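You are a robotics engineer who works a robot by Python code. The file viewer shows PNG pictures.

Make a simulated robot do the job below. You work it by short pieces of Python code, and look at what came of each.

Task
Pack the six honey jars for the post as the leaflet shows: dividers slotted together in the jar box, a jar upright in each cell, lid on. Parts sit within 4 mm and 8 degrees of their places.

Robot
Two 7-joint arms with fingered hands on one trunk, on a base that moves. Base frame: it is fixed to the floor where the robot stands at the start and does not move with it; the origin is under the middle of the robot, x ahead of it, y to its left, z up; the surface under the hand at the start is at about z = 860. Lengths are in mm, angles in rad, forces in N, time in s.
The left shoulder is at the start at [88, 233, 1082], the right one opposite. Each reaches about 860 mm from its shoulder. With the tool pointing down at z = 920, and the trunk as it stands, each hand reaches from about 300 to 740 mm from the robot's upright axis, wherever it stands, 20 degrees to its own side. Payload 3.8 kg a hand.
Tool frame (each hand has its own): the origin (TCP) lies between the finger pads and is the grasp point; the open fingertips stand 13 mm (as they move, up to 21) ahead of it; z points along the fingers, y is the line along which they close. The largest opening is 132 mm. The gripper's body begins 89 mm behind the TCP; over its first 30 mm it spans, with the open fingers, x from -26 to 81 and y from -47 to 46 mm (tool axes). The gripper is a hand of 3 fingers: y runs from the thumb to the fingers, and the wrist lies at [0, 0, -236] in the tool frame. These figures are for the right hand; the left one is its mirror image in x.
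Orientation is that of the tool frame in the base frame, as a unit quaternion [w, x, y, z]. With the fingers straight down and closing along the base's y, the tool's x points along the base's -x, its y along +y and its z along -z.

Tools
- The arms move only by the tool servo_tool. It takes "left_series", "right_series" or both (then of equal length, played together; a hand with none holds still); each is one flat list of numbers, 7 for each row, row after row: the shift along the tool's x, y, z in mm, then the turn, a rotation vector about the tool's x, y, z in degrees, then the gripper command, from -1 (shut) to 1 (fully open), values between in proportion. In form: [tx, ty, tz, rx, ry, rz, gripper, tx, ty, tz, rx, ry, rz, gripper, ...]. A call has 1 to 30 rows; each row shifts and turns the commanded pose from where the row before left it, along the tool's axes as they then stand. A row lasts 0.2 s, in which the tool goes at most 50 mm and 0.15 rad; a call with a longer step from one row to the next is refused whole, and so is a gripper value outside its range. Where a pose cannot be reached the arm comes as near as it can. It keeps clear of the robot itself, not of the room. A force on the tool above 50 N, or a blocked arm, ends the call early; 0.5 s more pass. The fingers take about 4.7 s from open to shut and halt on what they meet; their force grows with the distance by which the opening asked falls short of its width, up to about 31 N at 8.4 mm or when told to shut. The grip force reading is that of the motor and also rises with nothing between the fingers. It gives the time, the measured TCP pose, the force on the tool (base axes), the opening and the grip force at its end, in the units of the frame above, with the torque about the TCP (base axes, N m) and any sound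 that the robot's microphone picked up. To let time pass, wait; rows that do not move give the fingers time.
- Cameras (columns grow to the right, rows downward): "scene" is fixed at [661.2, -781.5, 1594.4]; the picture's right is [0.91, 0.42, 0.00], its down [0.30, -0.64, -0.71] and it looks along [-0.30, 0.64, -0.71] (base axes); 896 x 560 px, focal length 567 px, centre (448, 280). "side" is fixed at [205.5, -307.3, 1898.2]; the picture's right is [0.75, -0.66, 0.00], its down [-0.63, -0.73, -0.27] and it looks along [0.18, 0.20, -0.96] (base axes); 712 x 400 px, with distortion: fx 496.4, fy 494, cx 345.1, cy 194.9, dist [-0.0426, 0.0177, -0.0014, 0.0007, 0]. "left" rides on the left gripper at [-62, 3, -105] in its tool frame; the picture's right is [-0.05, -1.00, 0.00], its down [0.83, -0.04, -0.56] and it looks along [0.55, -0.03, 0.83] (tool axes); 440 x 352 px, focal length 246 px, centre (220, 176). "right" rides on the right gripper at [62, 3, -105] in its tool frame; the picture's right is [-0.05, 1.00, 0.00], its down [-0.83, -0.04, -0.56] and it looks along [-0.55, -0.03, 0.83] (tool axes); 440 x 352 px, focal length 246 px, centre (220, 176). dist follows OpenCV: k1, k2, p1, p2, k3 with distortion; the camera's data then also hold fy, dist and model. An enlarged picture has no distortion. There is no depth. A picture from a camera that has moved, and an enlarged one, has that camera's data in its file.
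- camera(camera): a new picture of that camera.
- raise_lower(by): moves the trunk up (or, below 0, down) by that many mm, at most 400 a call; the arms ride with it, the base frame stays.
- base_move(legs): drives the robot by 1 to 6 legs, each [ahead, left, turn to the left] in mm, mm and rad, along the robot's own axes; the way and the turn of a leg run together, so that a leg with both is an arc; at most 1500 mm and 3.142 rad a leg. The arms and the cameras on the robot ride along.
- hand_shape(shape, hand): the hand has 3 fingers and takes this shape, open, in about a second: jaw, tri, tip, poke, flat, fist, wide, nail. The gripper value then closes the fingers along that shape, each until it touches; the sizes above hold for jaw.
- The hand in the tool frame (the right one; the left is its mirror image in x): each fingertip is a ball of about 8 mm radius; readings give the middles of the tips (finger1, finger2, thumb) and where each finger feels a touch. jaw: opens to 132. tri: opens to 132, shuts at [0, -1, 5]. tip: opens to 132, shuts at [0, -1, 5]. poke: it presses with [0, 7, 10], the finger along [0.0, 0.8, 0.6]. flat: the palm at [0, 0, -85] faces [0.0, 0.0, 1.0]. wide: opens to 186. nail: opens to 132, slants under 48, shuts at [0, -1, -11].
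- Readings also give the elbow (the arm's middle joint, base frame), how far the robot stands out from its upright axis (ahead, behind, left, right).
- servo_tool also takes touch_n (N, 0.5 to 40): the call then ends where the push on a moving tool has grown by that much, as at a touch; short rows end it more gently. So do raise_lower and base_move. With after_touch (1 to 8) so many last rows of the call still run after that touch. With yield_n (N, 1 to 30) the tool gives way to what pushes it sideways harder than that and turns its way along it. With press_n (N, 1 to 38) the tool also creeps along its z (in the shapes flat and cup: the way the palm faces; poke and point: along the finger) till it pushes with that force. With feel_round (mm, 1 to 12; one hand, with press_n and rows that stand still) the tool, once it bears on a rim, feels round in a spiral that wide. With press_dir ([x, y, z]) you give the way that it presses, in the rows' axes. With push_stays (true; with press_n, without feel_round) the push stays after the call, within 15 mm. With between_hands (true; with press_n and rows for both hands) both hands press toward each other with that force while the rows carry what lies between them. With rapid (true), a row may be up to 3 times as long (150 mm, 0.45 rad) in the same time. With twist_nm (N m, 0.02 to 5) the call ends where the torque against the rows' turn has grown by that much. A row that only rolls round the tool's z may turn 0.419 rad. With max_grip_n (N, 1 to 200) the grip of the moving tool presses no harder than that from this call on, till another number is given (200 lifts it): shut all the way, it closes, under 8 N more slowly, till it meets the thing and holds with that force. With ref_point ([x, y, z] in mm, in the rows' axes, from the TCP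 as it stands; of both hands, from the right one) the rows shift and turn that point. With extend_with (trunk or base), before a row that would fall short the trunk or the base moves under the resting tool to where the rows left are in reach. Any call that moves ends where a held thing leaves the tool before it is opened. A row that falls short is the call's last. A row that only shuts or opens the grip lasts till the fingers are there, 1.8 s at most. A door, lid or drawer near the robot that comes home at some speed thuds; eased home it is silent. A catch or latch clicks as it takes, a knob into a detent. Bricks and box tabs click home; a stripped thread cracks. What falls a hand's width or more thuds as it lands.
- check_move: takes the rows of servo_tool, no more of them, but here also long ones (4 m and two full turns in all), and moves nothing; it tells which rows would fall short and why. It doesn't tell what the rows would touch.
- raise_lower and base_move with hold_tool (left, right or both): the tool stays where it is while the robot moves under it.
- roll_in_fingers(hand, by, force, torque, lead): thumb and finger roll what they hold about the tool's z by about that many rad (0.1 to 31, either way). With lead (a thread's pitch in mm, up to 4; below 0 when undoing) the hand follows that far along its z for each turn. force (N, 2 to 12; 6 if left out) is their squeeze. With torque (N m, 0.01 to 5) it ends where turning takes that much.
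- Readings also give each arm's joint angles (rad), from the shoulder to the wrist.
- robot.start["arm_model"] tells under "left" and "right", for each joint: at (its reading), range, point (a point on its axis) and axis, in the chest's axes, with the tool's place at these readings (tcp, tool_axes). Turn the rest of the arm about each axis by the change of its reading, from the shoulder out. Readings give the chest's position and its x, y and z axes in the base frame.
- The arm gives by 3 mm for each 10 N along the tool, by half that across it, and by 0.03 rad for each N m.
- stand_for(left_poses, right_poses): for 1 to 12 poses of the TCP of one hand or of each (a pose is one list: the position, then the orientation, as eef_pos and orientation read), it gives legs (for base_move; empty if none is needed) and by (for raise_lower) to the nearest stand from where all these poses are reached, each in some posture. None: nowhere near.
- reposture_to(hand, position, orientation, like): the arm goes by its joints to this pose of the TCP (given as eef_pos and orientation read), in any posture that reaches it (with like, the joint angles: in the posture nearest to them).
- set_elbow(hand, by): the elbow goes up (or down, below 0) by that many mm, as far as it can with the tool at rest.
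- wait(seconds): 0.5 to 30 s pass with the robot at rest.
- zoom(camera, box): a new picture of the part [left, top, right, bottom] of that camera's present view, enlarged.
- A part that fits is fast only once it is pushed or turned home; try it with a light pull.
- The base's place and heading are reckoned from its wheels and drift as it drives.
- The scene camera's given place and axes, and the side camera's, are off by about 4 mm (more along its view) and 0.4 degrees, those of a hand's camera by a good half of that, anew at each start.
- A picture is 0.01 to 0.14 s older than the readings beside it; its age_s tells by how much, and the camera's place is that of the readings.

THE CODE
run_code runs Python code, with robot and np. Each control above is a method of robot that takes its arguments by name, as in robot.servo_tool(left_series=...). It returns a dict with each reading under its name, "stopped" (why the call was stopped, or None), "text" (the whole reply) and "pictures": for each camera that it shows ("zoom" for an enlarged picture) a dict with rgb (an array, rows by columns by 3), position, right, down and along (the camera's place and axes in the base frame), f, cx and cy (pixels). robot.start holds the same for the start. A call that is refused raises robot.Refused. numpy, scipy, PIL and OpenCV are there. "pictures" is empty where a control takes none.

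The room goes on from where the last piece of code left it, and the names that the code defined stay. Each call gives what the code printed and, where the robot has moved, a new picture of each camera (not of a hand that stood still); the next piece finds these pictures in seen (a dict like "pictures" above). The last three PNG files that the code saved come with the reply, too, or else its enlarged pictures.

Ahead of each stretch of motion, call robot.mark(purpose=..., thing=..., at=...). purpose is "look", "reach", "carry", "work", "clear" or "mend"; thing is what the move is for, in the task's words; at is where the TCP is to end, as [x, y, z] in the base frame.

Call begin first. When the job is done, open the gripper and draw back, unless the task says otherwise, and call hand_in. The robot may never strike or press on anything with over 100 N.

Request:
begin()

```text
The code runs in /workdir/runs/start0.
time: 0.0
left_eef_pos: [436.8, 43.2, 1107.7]
left_orientation: [0.0, 0.0, 1.0, 0.0]
left_force: [0.2, -0.7, 0.5]
left_torque: [-0.02, 0.02, 0.02]
left_grip_width: 131.7
left_gripper_force: 0.1
left_shape: jaw
left_fingertips: [[-11.5, 74.6, 4.1], [12.7, 73.6, 4.4], [-0.4, -74.7, 4.9]]
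left_joint angles: [2.346, 0.829, -1.002, 1.595, -1.152, 1.997, -0.126]
left_elbow: [377.7, 302.5, 1208.0]
right_eef_pos: [314.3, -305.3, 1082.9]
right_orientation: [-0.001, 0.0, 1.0, -0.001]
right_force: [-0.8, -0.3, 0.2]
right_torque: [0.02, 0.0, 0.0]
right_grip_width: 131.9
right_gripper_force: 0.0
right_shape: jaw
right_fingertips: [[11.7, 73.5, 4.9], [-11.6, 74.5, 4.2], [0.1, -74.8, 3.8]]
right_joint angles: [0.571, 2.072, 0.611, 2.084, 2.342, -1.848, -0.649]
right_elbow: [129.2, -512.8, 1218.4]
trunk travel left (down, up): [-369.0, 113.0]
robot x, y, heading: [2.1, 5.9, 0.001]
stands out: [524.0, 280.0, 374.0, 592.0]
chest position: [43.5, -0.2, 1067.9]
chest axes: [[0.888, 0.0, -0.4598], [0.0, 1.0, 0.0], [0.4598, 0.0, 0.888]]
at 0 s; pictures: scene, right, left, side
```

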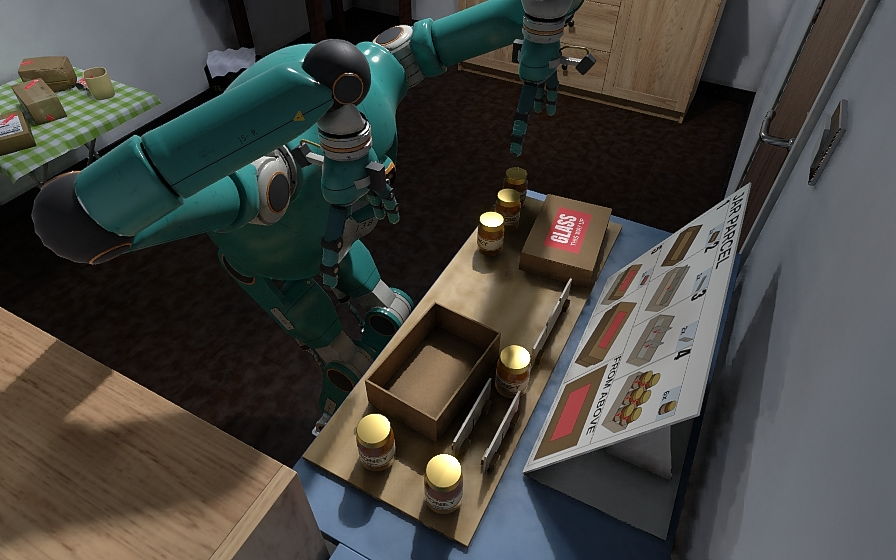

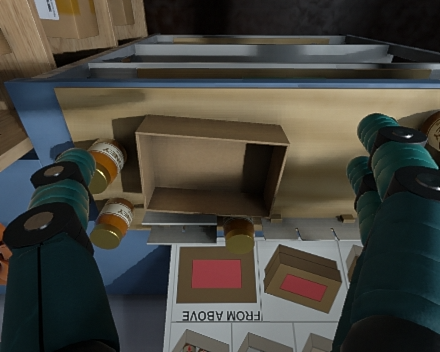

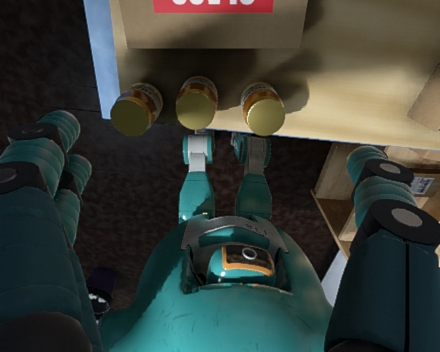

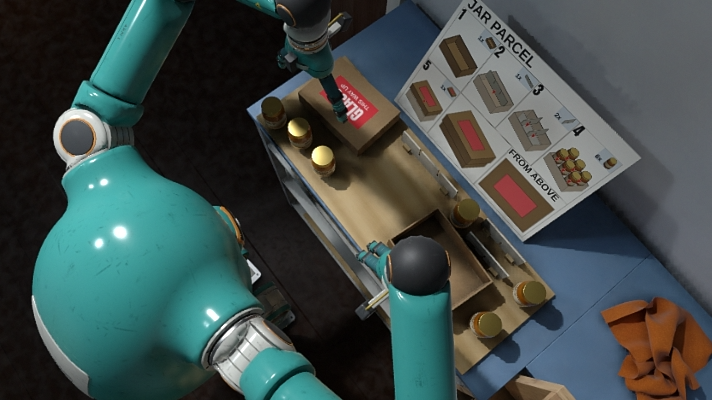

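```python
from PIL import Image
import cv2, json
print(robot.start.keys())
print(robot.start['text'])
def sv(p,name,scale=1):
    im=Image.fromarray(p['rgb'] if isinstance(p,dict) else p)
    if scale!=1: im=im.resize((int(im.width*scale),int(im.height*scale)),Image.LANCZOS)
    im.save(name)
z1=robot.zoom(camera='side',box=[390,0,650,250])
print(z1['text']); p=z1['pictures']['zoom']; print({k:(v if k!='rgb' else v.shape) for k,v in p.items()})
sv(p,'a.png')
z2=robot.zoom(camera='scene',box=[510,170,770,490]); sv(z2['pictures']['zoom'],'b.png')
print(robot.start['arm_model'])
```

```text
dict_keys(['stopped', 'text', 'time', 'left_eef_pos', 'left_orientation', 'left_force', 'left_torque', 'left_grip_width', 'left_gripper_force', 'left_shape', 'left_fingertips', 'left_joint angles', 'left_elbow', 'right_eef_pos', 'right_orientation', 'right_force', 'right_torque', 'right_grip_width', 'right_gripper_force', 'right_shape', 'right_fingertips', 'right_joint angles', 'right_elbow', 'trunk travel left (down, up)', 'robot x, y, heading', 'stands out', 'chest position', 'chest axes', 'pictures', 'arm_model'])
time: 0.0
left_eef_pos: [436.8, 43.2, 1107.7]
left_orientation: [0.0, 0.0, 1.0, 0.0]
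left_force: [0.2, -0.7, 0.5]
left_torque: [-0.02, 0.02, 0.02]
left_grip_width: 131.7
left_gripper_force: 0.1
left_shape: jaw
left_fingertips: [[-11.5, 74.6, 4.1], [12.7, 73.6, 4.4], [-0.4, -74.7, 4.9]]
left_joint angles: [2.346, 0.829, -1.002, 1.595, -1.152, 1.997, -0.126]
left_elbow: [377.7, 302.5, 1208.0]
right_eef_pos: [314.3, -305.3, 1082.9]
right_orientation: [-0.001, 0.0, 1.0, -0.001]
right_force: [-0.8, -0.3, 0.2]
right_torque: [0.02, 0.0, 0.0]
right_grip_width: 131.9
right_gripper_force: 0.0
right_shape: jaw
right_fingertips: [[11.7, 73.5, 4.9], [-11.6, 74.5, 4.2], [0.1, -74.8, 3.8]]
right_joint angles: [0.571, 2.072, 0.611, 2.084, 2.342, -1.848, -0.649]
right_elbow: [129.2, -512.8, 1218.4]
trunk travel left (down, up): [-369.0, 113.0]
robot x, y, heading: [2.1, 5.9, 0.001]
stands out: [524.0, 280.0, 374.0, 592.0]
chest position: [43.5, -0.2, 1067.9]
chest axes: [[0.888, 0.0, -0.4598], [0.0, 1.0, 0.0], [0.4598, 0.0, 0.888]]
1.56 times; it has an f, cx and cy of its own
{'position': array([ 205.5, -307.3, 1898.2]), 'right': array([ 0.7547, -0.6561,  0.    ]), 'down': array([-0.6318, -0.7267, -0.2697]), 'along': array([ 0.1769,  0.2035, -0.9629]), 'f': 774.0, 'cx': 116.0, 'cy': 309.7, 'age_s': 0.069, 'rgb': (398, 712, 3)}
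{'left': {'at': [2.3452, 0.82886, -1.00199, 1.59471, -1.15122, 1.99613, -0.12654], 'range': [[-1.15192, 2.96706], [-0.40143, 2.56563], [-2.56563, 2.56563], [0.03491, 2.51327], [-2.86234, 2.86234], [-2.00713, 2.00713], [-3.00197, 3.00197]], 'point': [[20.0, 173.9, 0.0], [34.6, 232.7, 33.1], [94.3, 262.0, 103.3], [231.4, 304.0, 280.1], [241.3, 226.3, 341.8], [223.6, 43.5, 426.6], [248.8, 43.5, 377.8]], 'axis': [[0.0, -0.9553, -0.2955], [-0.6993, -0.2113, 0.6829], [-0.6172, -0.3036, -0.7259], [0.7835, -0.3224, -0.5313], [0.0875, 0.9036, -0.4194], [0.881, 0.1263, 0.4559], [-0.4596, 0.0001, 0.8881]], 'slides': [False, False, False, False, False, False, False], 'tcp': [332.2, 43.4, 216.7], 'tool_axes': [[-0.8881, -0.0002, -0.4596], [-0.0001, 1.0, -0.0002], [0.4596, -0.0001, -0.8881]]}, 'right': {'at': [0.56985, 2.07171, 0.61052, 2.08392, 2.34223, -1.849, -0.64891], 'range': [[-1.15192, 2.96706], [-0.40143, 2.56563], [-2.56563, 2.56563], [0.03491, 2.51327], [-2.86234, 2.86234], [-2.00713, 2.00713], [-3.00197, 3.00197]], 'point': [[20.0, -173.9, 0.0], [31.0, -242.0, 3.1], [20.6, -327.7, 46.6], [7.7, -516.5, 173.1], [47.7, -460.9, 245.5], [126.6, -305.9, 349.0], [151.9, -305.9, 300.1]], 'axis': [[0.0, -0.9553, 0.2955], [-0.842, -0.1594, -0.5155], [-0.1077, -0.8865, 0.4501], [-0.9159, 0.2646, 0.3019], [0.3898, 0.766, 0.5111], [0.7074, -0.6044, 0.3664], [0.4599, 0.0, -0.888]], 'slides': [False, False, False, False, False, False, False], 'tcp': [235.3, -305.9, 139.1], 'tool_axes': [[-0.888, 0.0001, -0.4599], [0.0001, 1.0, 0.0], [0.4599, 0.0, -0.888]]}}
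at 0 s; pictures: a.png, b.png
```

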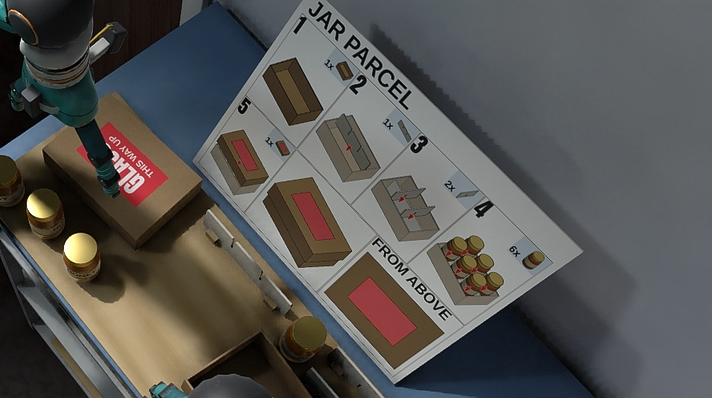

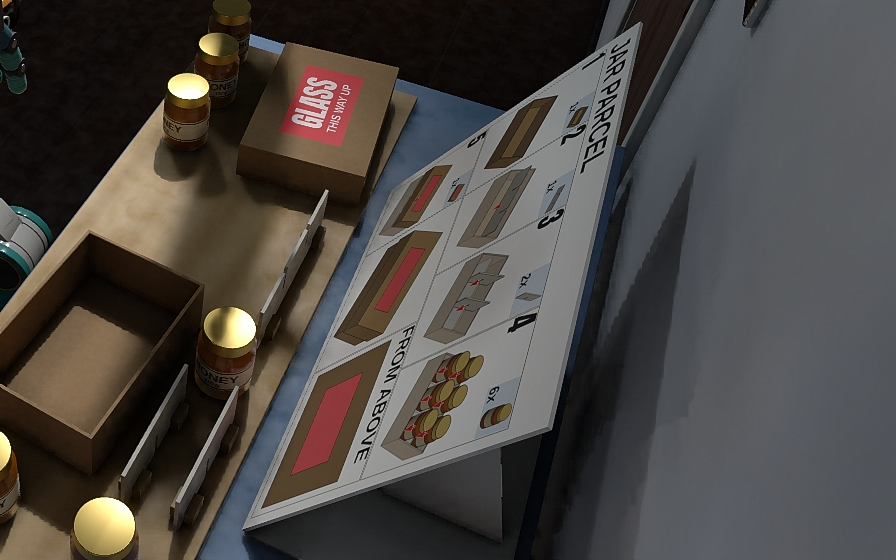

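```python
def zm(cam,box,name=None):
    z=robot.zoom(camera=cam,box=box); p=z['pictures']['zoom']
    if name: sv(p,name)
    print(z['text'],p['rgb'].shape)
    return p
za=zm('side',[440,30,560,125],'a.png')
zb=zm('side',[490,90,610,195],'b.png')
zc=zm('side',[395,60,545,230],'c.png')
```

```text
4.11 times; it has an f, cx and cy of its own (398, 712, 3)
3.73 times; it has an f, cx and cy of its own (398, 712, 3)
2.31 times; it has an f, cx and cy of its own (398, 712, 3)
at 0 s; pictures: a.png, b.png, c.png
```

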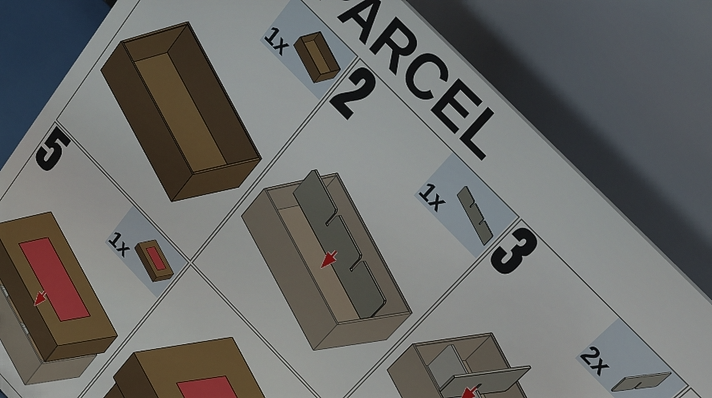

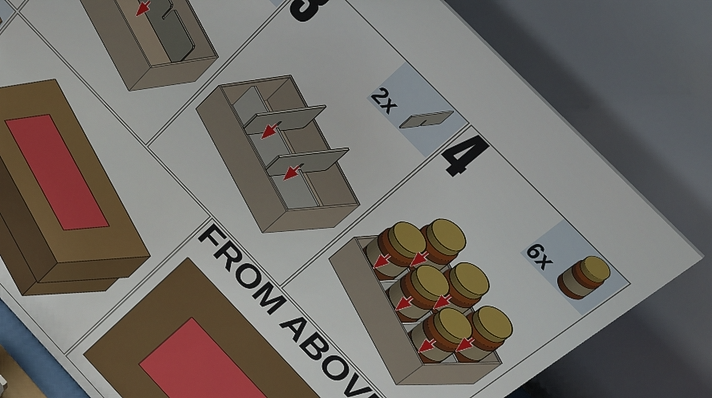

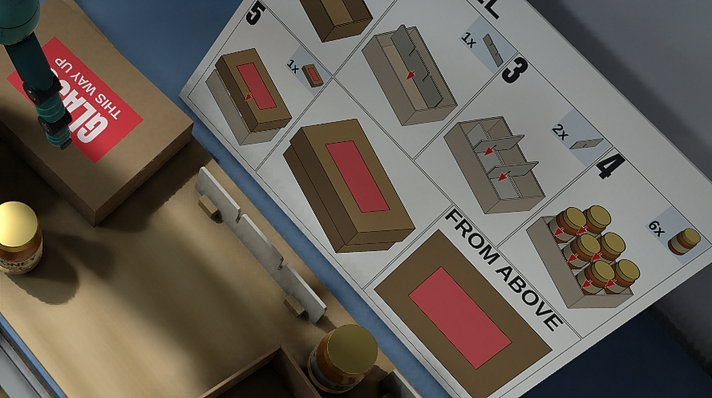

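```python
s_box=zm('scene',[340,290,560,460],'a.png')
s_short=zm('scene',[420,365,560,485],'b.png')
s_long=zm('scene',[490,265,610,385],'c.png')
```

```text
3.29 times; it has an f, cx and cy of its own (560, 896, 3)
4.67 times; it has an f, cx and cy of its own (560, 896, 3)
4.67 times; it has an f, cx and cy of its own (560, 896, 3)
at 0 s; pictures: a.png, b.png, c.png
```

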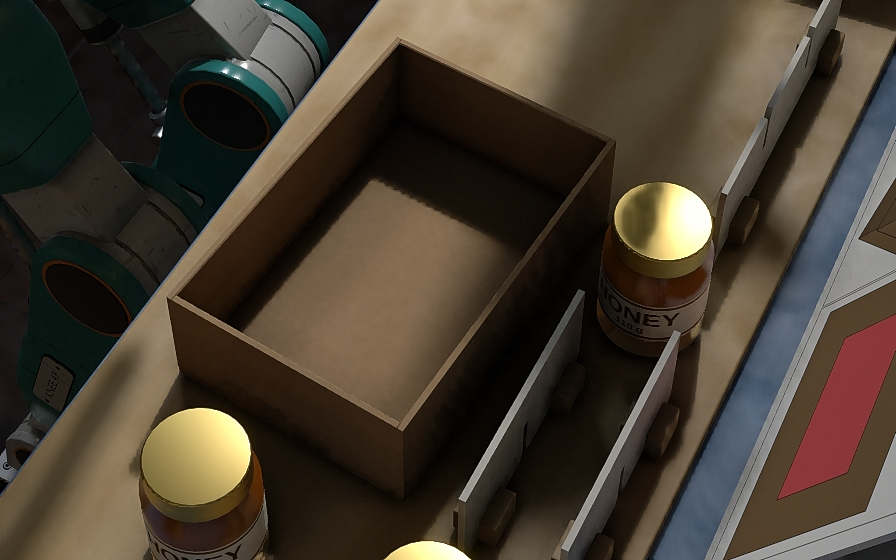

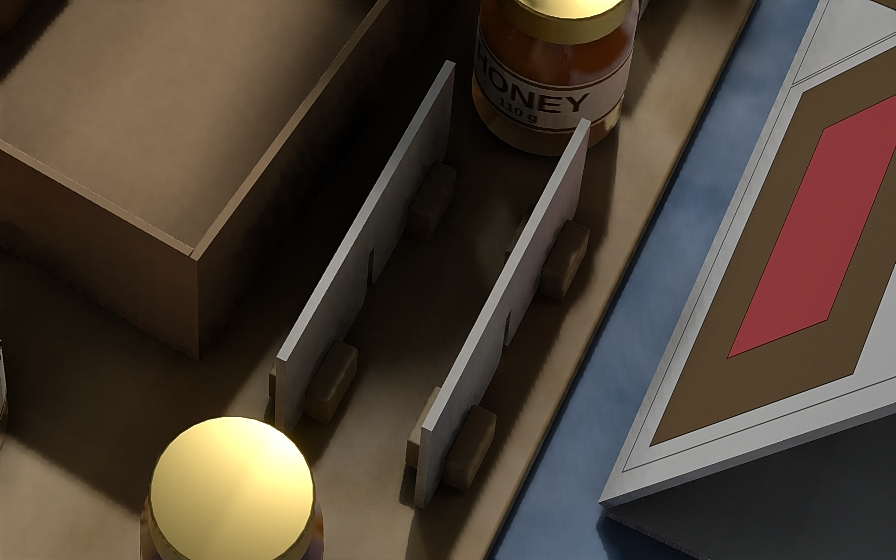

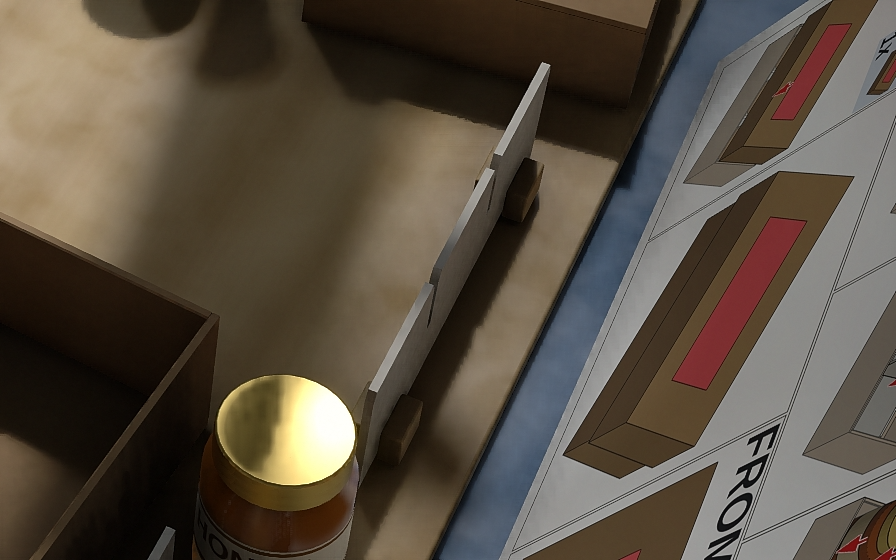

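```python
d_box=zm('side',[370,190,560,350],'a.png')
d_short=zm('side',[440,205,550,300],'b.png')
d_long=zm('side',[380,125,490,215],'c.png')
```

```text
2.44 times; it has an f, cx and cy of its own (398, 712, 3)
4.12 times; it has an f, cx and cy of its own (398, 712, 3)
4.38 times; it has an f, cx and cy of its own (398, 712, 3)
at 0 s; pictures: a.png, b.png, c.png
```

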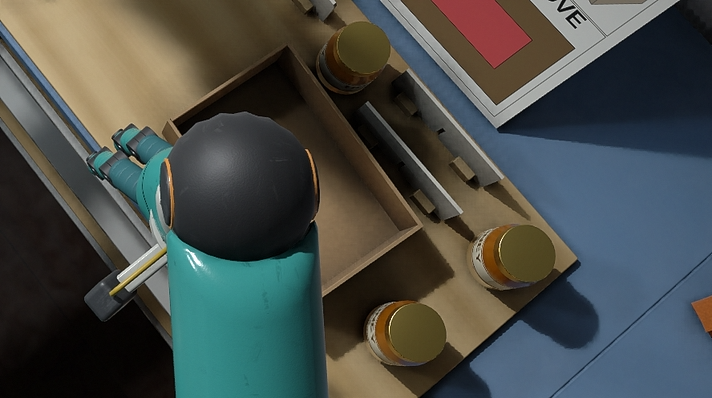

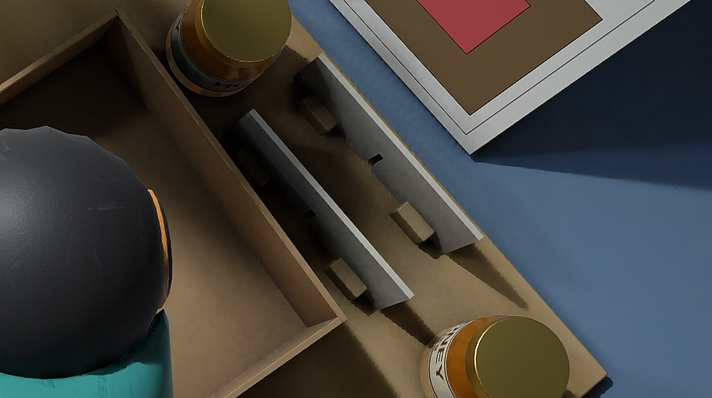

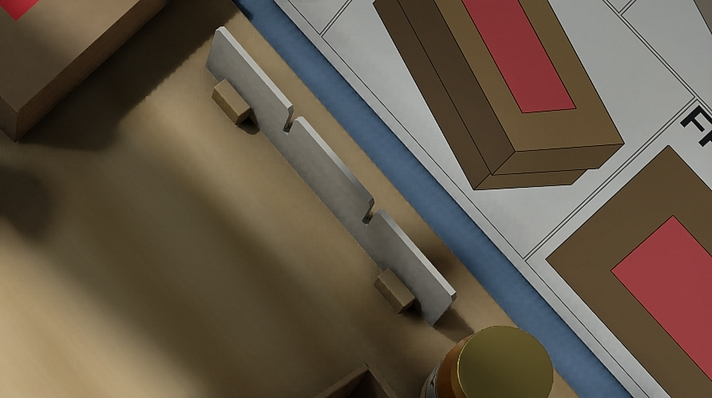

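```python
r_box=zm('right',[125,100,305,250],'a.png')
r_short=zm('right',[135,195,265,260],'b.png')
l_all=robot.camera(camera='left')['pictures']['left']; sv(l_all,'c.png',2)
for k,p in robot.start['pictures'].items(): print(k,{a:(b if a!='rgb' else b.shape) for a,b in p.items()})
```

```text
2.35 times; it has an f, cx and cy of its own (352, 440, 3)
3.38 times; it has an f, cx and cy of its own (352, 440, 3)
scene {'position': array([ 661.2, -781.5, 1594.4]), 'right': array([0.9062, 0.4228, 0.    ]), 'down': array([ 0.2987, -0.6402, -0.7078]), 'along': array([-0.2993,  0.6414, -0.7065]), 'f': 566.6, 'cx': 448.0, 'cy': 280.0, 'age_s': 0.085, 'rgb': (560, 896, 3)}
right {'position': array([ 254. , -302.4, 1189.2]), 'right': array([ 0.0517,  0.9986, -0.0011]), 'down': array([ 0.8308, -0.0423,  0.5549]), 'along': array([ 0.5542, -0.0297, -0.8319]), 'f': 246.2, 'cx': 220.0, 'cy': 176.0, 'age_s': 0.037, 'rgb': (352, 440, 3)}
left {'position': array([ 497.7,   46. , 1212.8]), 'right': array([ 0.0525, -0.9986, -0.0011]), 'down': array([-0.8303, -0.0443,  0.5555]), 'along': array([-0.5548, -0.0283, -0.8315]), 'f': 246.2, 'cx': 220.0, 'cy': 176.0, 'age_s': 0.042, 'rgb': (352, 440, 3)}
side {'position': array([ 205.5, -307.3, 1898.2]), 'right': array([ 0.7547, -0.6561,  0.    ]), 'down': array([-0.6318, -0.7267, -0.2697]), 'along': array([ 0.1769,  0.2035, -0.9629]), 'f': 496.4, 'cx': 345.1, 'cy': 194.9, 'fy': 494.0, 'dist': array([-0.0426,  0.0177, -0.0014,  0.0007,  0.    ]), 'model': 'radial', 'age_s': 0.069, 'rgb': (400, 712, 3)}
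at 0 s; pictures: a.png, b.png, c.png
```

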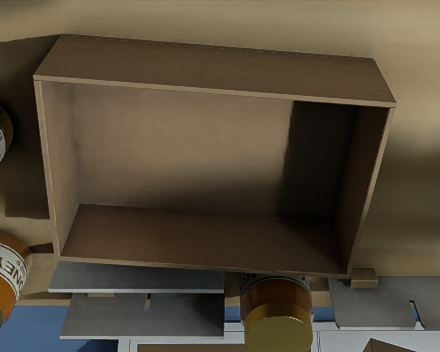

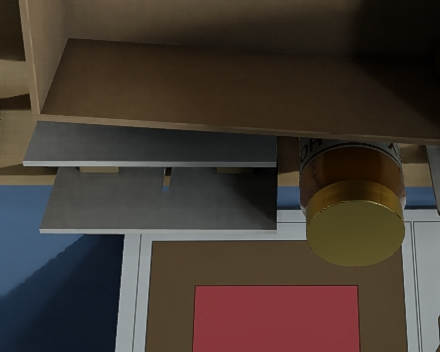

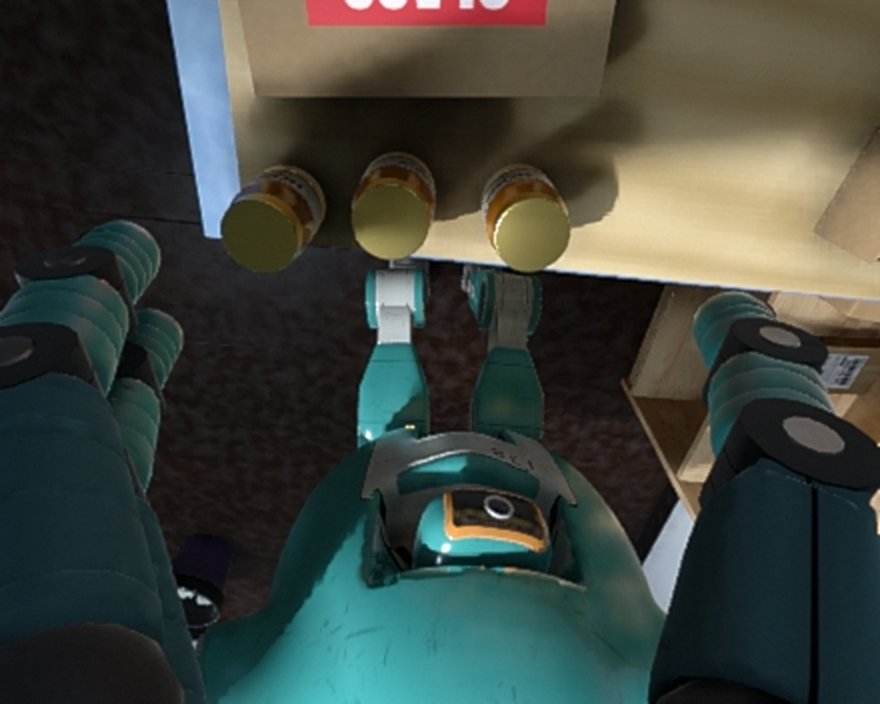

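```python
from scipy.spatial.transform import Rotation as Rot
from scipy.optimize import least_squares
np.set_printoptions(precision=2,suppress=True,linewidth=160)
def ray(p,uv):
    d=np.array(p['along'])+np.array(p['right'])*(uv[0]-p['cx'])/p['f']+np.array(p['down'])*(uv[1]-p['cy'])/p.get('fy',p['f'])
    return np.array(p['position'],float),d/np.linalg.norm(d)
def proj(p,X):
    X=np.atleast_2d(np.array(X,float))-p['position']
    z=X@p['along']; x=X@p['right']/z; y=X@p['down']/z
    if 'dist' in p:
        k1,k2,p1,p2,k3=p['dist']; r2=x*x+y*y; s=1+k1*r2+k2*r2*r2+k3*r2**3
        x,y=x*s+2*p1*x*y+p2*(r2+2*x*x), y*s+p1*(r2+2*y*y)+2*p2*x*y
    return np.stack([p['cx']+p['f']*x,p['cy']+p.get('fy',p['f'])*y],1)
def onz(p,uv,z):
    o,d=ray(p,uv); return o+d*(z-o[2])/d[2]
def tri(*obs):
    A=np.zeros((3,3));b=np.zeros(3)
    for p,uv in obs:
        o,d=ray(p,uv);M=np.eye(3)-np.outer(d,d);A+=M;b+=M@o
    X=np.linalg.solve(A,b)
    res=[np.linalg.norm(np.cross(X-ray(p,uv)[0],ray(p,uv)[1])) for p,uv in obs]
    return X,np.array(res)
print('A',tri((s_box,(400,38)),(r_box,(396,103))))
print('B',tri((s_box,(615,141)),(r_box,(350,277)),(d_box,(288,44))))
print('C',tri((s_box,(402,431)),(r_box,(56,261)),(d_box,(423,227))))
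print('D',tri((s_box,(167,298)),(r_box,(34,76))))
print('Db',tri((s_box,(180,372)),(r_box,(62,34))))
print('S1 far end',tri((s_short,(450,63)),(d_short,(251,111)),(r_short,(277,165))))
print('S1 near end',tri((s_short,(282,359)),(d_short,(410,297)),(r_short,(23,164))))
print('S2 far end',tri((s_short,(586,120)),(d_short,(321,56)),(r_short,(277,232))))
print('S2 near end',tri((s_short,(427,430)),(d_short,(480,238)),(r_short,(40,231))))
print('L far end',tri((s_long,(546,64)),(d_long,(221,27))))
print('L near end',tri((s_long,(373,391)),(d_long,(454,294))))
```

```text
A (array([ 383.54, -230.4 ,  932.12]), array([2.03, 2.03]))
B (array([ 502.83, -245.89,  930.92]), array([3.1 , 2.47, 3.7 ]))
C (array([ 480.8 , -422.81,  929.8 ]), array([4.13, 3.16, 3.21]))
D (array([ 360.24, -406.56,  929.1 ]), array([3.58, 3.58]))
Db (array([ 359.96, -406.79,  871.85]), array([3.31, 3.31]))
S1 far end (array([ 519.15, -323.59,  922.34]), array([4.28, 4.06, 2.48]))
S1 near end (array([ 513.69, -436.46,  921.29]), array([3.85, 3.35, 2.3 ]))
S2 far end (array([ 563.96, -326.11,  922.17]), array([3.89, 4.45, 2.58]))
S2 near end (array([ 558.79, -438.85,  920.63]), array([4.03, 3.87, 2.38]))
L far end (array([566.63, -80.58, 926.02]), array([4.71, 4.71]))
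L near end (array([ 558.12, -249.21,  926.45]), array([3.87, 3.87]))
at 0 s; pictures: none, as the robot has not moved
```

```python
import time
SZ={'scene':(896,560),'side':(712,400),'left':(440,352),'right':(440,352)}
def mosaic(cam,box,s=4.0):
    W,H=SZ[cam]; tw,th=W/s,H/s
    nx=max(1,int(np.ceil((box[2]-box[0]-tw)/(tw*0.9)))+1); ny=max(1,int(np.ceil((box[3]-box[1]-th)/(th*0.9)))+1)
    xs=np.linspace(box[0],box[2]-tw,nx) if nx>1 else [(box[0]+box[2]-tw)/2]
    ys=np.linspace(box[1],box[3]-th,ny) if ny>1 else [(box[1]+box[3]-th)/2]
    tiles=[]
    for y in ys:
        for x in xs:
            x=min(max(x,0),W-tw); y=min(max(y,0),H-th)
            tiles.append(robot.zoom(camera=cam,box=[float(x),float(y),float(x+tw),float(y+th)])['pictures']['zoom'])
    f=np.mean([t['f'] for t in tiles])
    ext=np.array([[(-t['cx'])/t['f'],(-t['cy'])/t['f'],(t['rgb'].shape[1]-t['cx'])/t['f'],(t['rgb'].shape[0]-t['cy'])/t['f']] for t in tiles])
    x0,y0=ext[:,0].min(),ext[:,1].min(); x1,y1=ext[:,2].max(),ext[:,3].max()
    w,h=int((x1-x0)*f),int((y1-y0)*f); cx,cy=-x0*f,-y0*f
    acc=np.zeros((h,w,3),np.float32); wt=np.zeros((h,w),np.float32)
    for t in tiles:
        k=f/t['f']
        # continuous coords: pixel centre = index+0.5
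        M=np.array([[k,0,cx-k*t['cx']+0.5*k-0.5],[0,k,cy-k*t['cy']+0.5*k-0.5]])
        m=np.ones(t['rgb'].shape[:2],np.float32); m[:2]=0;m[-2:]=0;m[:,:2]=0;m[:,-2:]=0
        acc+=cv2.warpAffine(t['rgb'].astype(np.float32)*m[...,None],M,(w,h)); wt+=cv2.warpAffine(m,M,(w,h))
    rgb=(acc/np.maximum(wt,1e-3)[...,None]).clip(0,255).astype(np.uint8)
    t=tiles[0]
    return dict(rgb=rgb,position=t['position'],right=t['right'],down=t['down'],along=t['along'],f=f,cx=cx,cy=cy,cam=cam)
t0=time.time()
M0={}
M0['scene']=mosaic('scene',[290,160,640,555],4.0); print(time.time()-t0)
M0['side']=mosaic('side',[240,40,570,385],4.0); print(time.time()-t0)
M0['right']=mosaic('right',[40,80,440,320],3.0); print(time.time()-t0)
M0['left']=mosaic('left',[90,0,440,150],3.0); print(time.time()-t0)
for k,m in M0.items(): print(k,m['rgb'].shape,m['f'],m['cx'],m['cy']); sv(m,'m0_%s.png'%k)
```

```text
3.5159027576446533
6.043463945388794
7.468496561050415
8.40601134300232
scene (1580, 1399, 3) 2266.3 632.0 480.0
side (1373, 1321, 3) 1942.525 421.88586438923403 614.3730087696673
right (719, 1199, 3) 738.4666666666667 539.9949968391583 287.98700067704806
left (450, 1049, 3) 738.6 389.9527962085308 528.0570113697889
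at 0 s; pictures: m0_side.png, m0_right.png, m0_left.png
```

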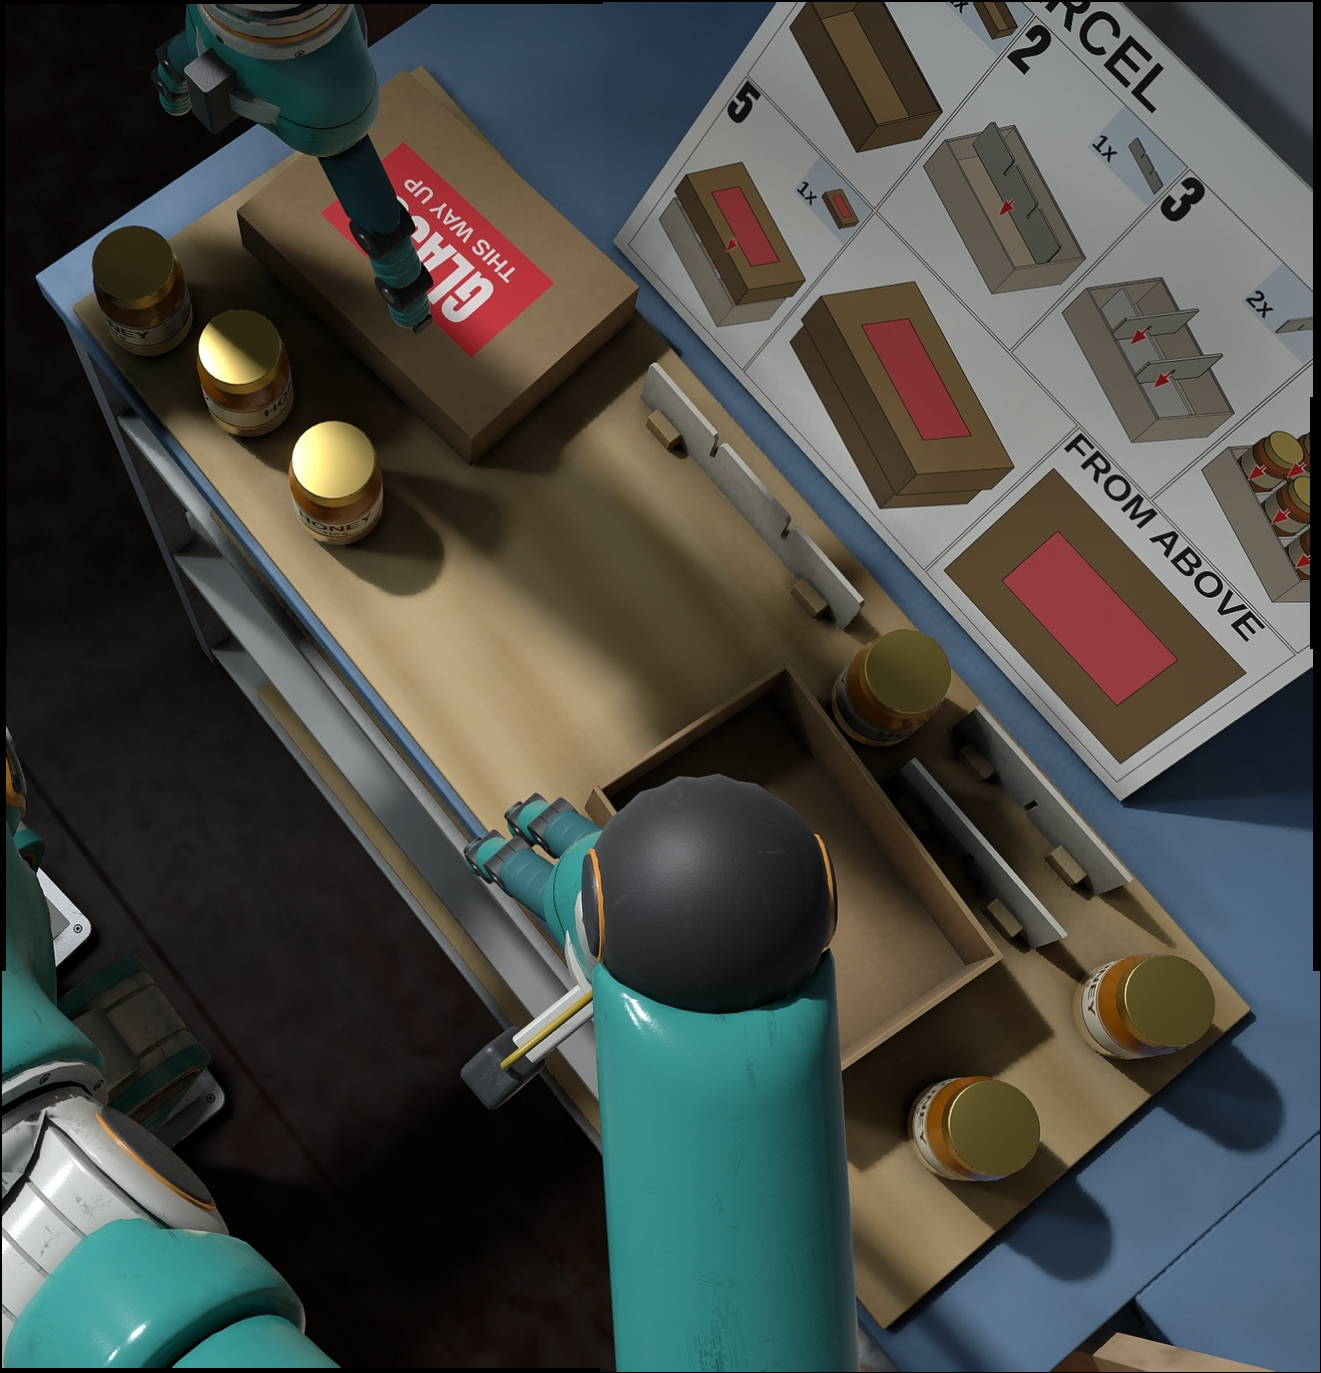

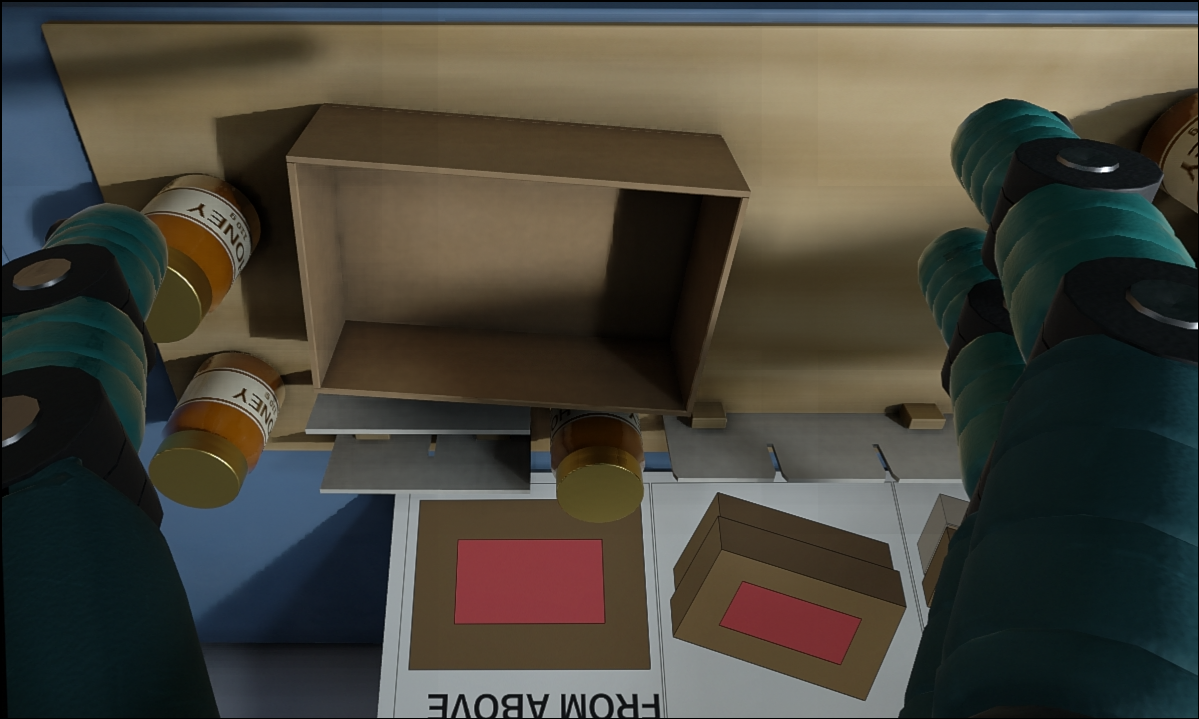

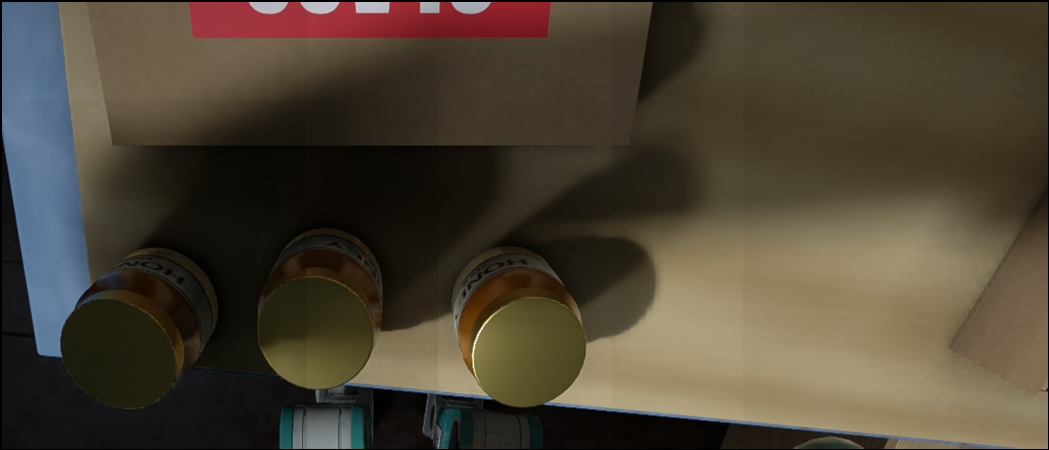

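View /workdir/runs/start0/m0_scene.png

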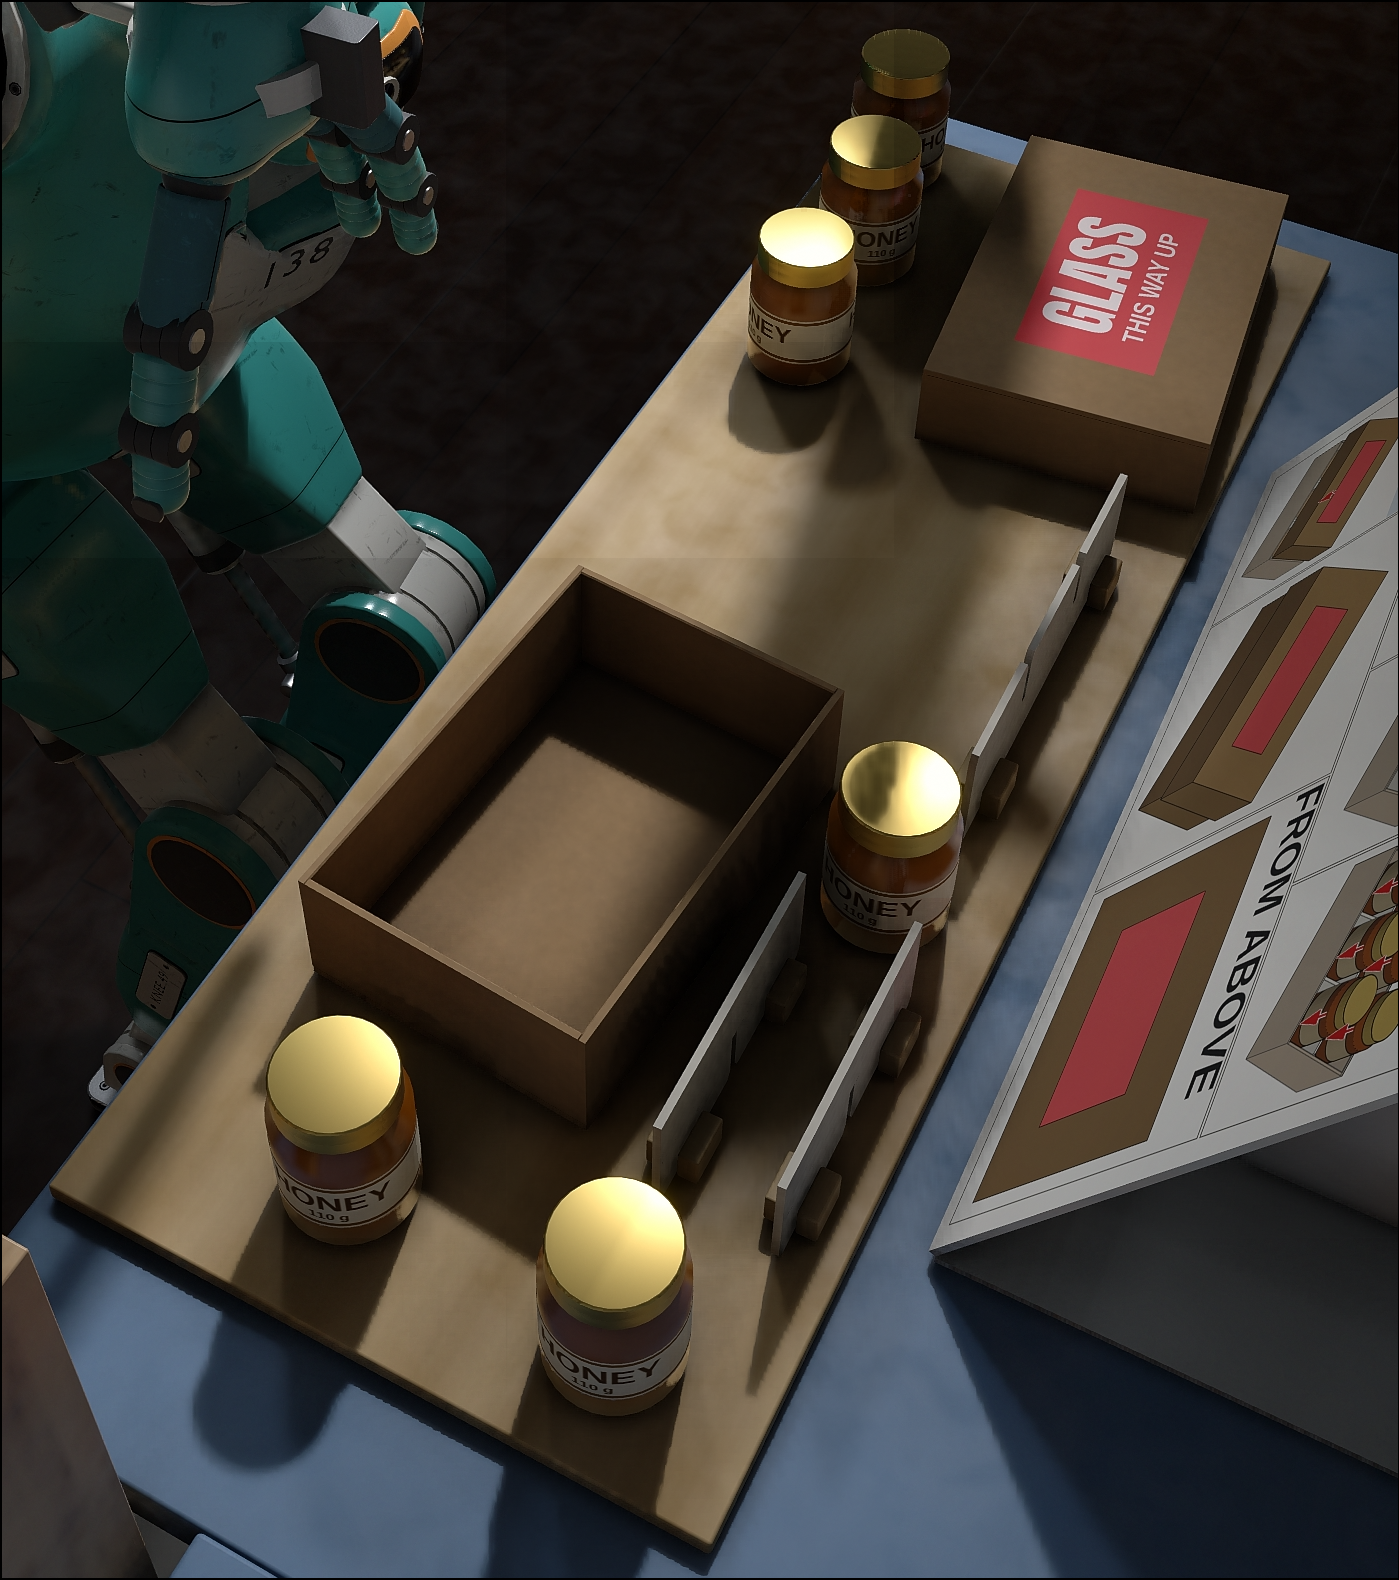

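```python
PTS={'scene':dict(bA=(581,566),bB=(843,691),bC=(585,1041),bD=(299,881),bC0=(586,1124),bD0=(315,970),
 LA=(1031,136),LB=(1288,195),LC=(1210,445),LD=(924,370),LD0=(916,436),la=(1079,190),lb=(1208,220),lc=(1156,375),ld=(1017,341),
 wD=(51,1188),wC=(711,1544),wB=(1330,261),r1=(1124,931),r2=(1204,891),r3=(1129,1092),r4=(1041,1126),q1=(1103,899),q2=(1272,816),q3=(1147,1140),q4=(975,1202),
 t1=(1315,606),t2=(1346,608),t3=(1262,754),t4=(1232,746)),
'side':dict(bA=(597,787),bB=(783,665),bC=(1002,959),LA=(237,211),LB=(402,69),LC=(638,289),LD=(470,441),LD0=(472,463),la=(321,212),lb=(402,143),lc=(553,283),ld=(472,356),
 wD=(888,1327),wC=(1251,1011),wB=(420,66),r1=(1002,580),r2=(1058,531),r3=(1178,659),r4=(1119,705),q1=(944,570),q2=(1054,468),q3=(1246,674),q4=(1123,764),t1=(863,323),t2=(909,319),t3=(970,436),t4=(923,440)),
'right':dict(bA=(750,191),bB=(690,416),bC=(315,393),bD=(287,156),bA0=(721,135),bD0=(321,104),wD=(43,24),r1=(602,540),r2=(605,623),r3=(455,624),r4=(458,540),q2=(650,669),q3=(409,669),q4=(420,500),t1=(861,619),t2=(841,664),t3=(720,625),t4=(743,581)),
'left':dict(LA=(112,145),LD=(631,144),la=(193,38),ld=(548,37),bA0=(950,346))}
def sheet(m,pts,name,r=14,s=7,cols=8,gain=True):
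    tiles=[]
    for k,(u,v) in pts.items():
        Mx=np.array([[s,0,r*s-s*u+0.5*s-0.5],[0,s,r*s-s*v+0.5*s-0.5]],float)
        t=cv2.warpAffine(m['rgb'],Mx,(2*r*s,2*r*s),flags=cv2.INTER_CUBIC).astype(np.float32)
        if gain: lo,hi=t.min(),t.max(); t=(t-lo)/(hi-lo+1e-6)*255
        t=t.astype(np.uint8).copy(); c=r*s
        for a,b in [((c-25,c),(c-6,c)),((c+6,c),(c+25,c)),((c,c-25),(c,c-6)),((c,c+6),(c,c+25))]: cv2.line(t,a,b,(0,255,0),1)
        t[c,c]=(0,255,0)
        cv2.putText(t,k,(3,14),0,0.5,(255,255,0),1); t[0]=0;t[:,0]=0
        tiles.append(t)
    while len(tiles)%cols: tiles.append(np.zeros_like(tiles[0]))
    sv(np.vstack([np.hstack(tiles[i:i+cols]) for i in range(0,len(tiles),cols)]),name)
sheet(M0['scene'],PTS['scene'],'a.png',cols=7); sheet(M0['side'],PTS['side'],'b.png',cols=7); sheet(M0['right'],PTS['right'],'c.png',cols=7)
def adj(p,d):
    # d: shift (camera axes, mm), rotation (camera axes, deg)
    R=np.stack([p['right'],p['down'],p['along']],1); U,_,Vt=np.linalg.svd(R); R=U@Vt
    R2=R@Rot.from_rotvec(np.radians(d[3:6])).as_matrix()
    q=dict(p); q['position']=np.array(p['position'])+R@d[:3]; q['right'],q['down'],q['along']=R2.T
    return q
cams=list(PTS); names=sorted({k for c in cams for k in PTS[c] if sum(k in PTS[e] for e in cams)>1})
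X0=np.array([tri(*[(M0[c],PTS[c][k]) for c in cams if k in PTS[c]])[0] for k in names])
SIG={'scene':np.array([3,3,5,.3,.3,.3]),'side':np.array([3,3,5,.3,.3,.3]),'right':np.array([1.6,1.6,2.5,.17,.17,.17]),'left':np.array([1.6,1.6,2.5,.17,.17,.17])}
def res(x):
    r=[];X=x[24:].reshape(-1,3)
    for i,c in enumerate(cams):
        d=x[6*i:6*i+6];q=adj(M0[c],d)
        ks=[k for k in PTS[c] if k in names]
        r.append((proj(q,X[[names.index(k) for k in ks]])-np.array([PTS[c][k] for k in ks])).ravel()/0.8); r.append(d/SIG[c])
    return np.concatenate(r)
s=least_squares(res,np.r_[np.zeros(24),X0.ravel()],loss='soft_l1')
print(s.x[:24].reshape(4,6),np.sqrt(np.mean(s.fun**2)))
for k,X in zip(names,s.x[24:].reshape(-1,3)): print(k,X)
CAL={c:s.x[6*i:6*i+6].copy() for i,c in enumerate(cams)}
```

```text
[[-0.21 -0.57  1.01 -0.09  0.42  0.09]
 [ 1.5   0.86  2.82 -0.03 -0.25  0.04]
 [-0.77  0.25 -1.39 -0.03 -0.01 -0.11]
 [-1.11 -0.25  0.45  0.01 -0.04  0.03]] 0.9839891909401529
LA [459.   146.71 911.51]
LB [587.01 153.47 911.51]
LC [596.53 -34.86 911.17]
LD [468.42 -41.73 911.49]
LD0 [468.99 -42.02 871.39]
bA [ 387.32 -227.66  927.86]
bA0 [ 387.48 -227.21  868.65]
bB [ 505.42 -243.99  927.98]
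bC [ 481.48 -421.49  928.37]
bD [ 362.77 -406.04  928.48]
bD0 [ 362.82 -406.57  872.42]
la [493.3  114.24 911.71]
lb [556.43 118.04 911.29]
lc [563.3   -1.64 911.9 ]
ld [499.9  -5.8 912.2]
q1 [ 619.65 -259.7   881.09]
q2 [ 667.34 -261.89  962.56]
q3 [ 661.3  -398.79  962.34]
q4 [ 614.86 -396.96  881.77]
r1 [ 631.45 -284.9   901.64]
r2 [ 653.92 -286.29  942.1 ]
r3 [ 651.32 -372.84  942.21]
r4 [ 627.66 -372.51  902.35]
t1 [ 659.28 -137.92  940.97]
t2 [ 669.99 -154.36  961.43]
t3 [ 657.59 -219.64  942.78]
t4 [ 646.44 -202.94  922.33]
wB [613.69 168.74 867.72]
wC [ 576.16 -531.56  868.38]
wD [ 323.58 -518.29  868.9 ]
at 0 s; pictures: a.png, b.png, c.png
```

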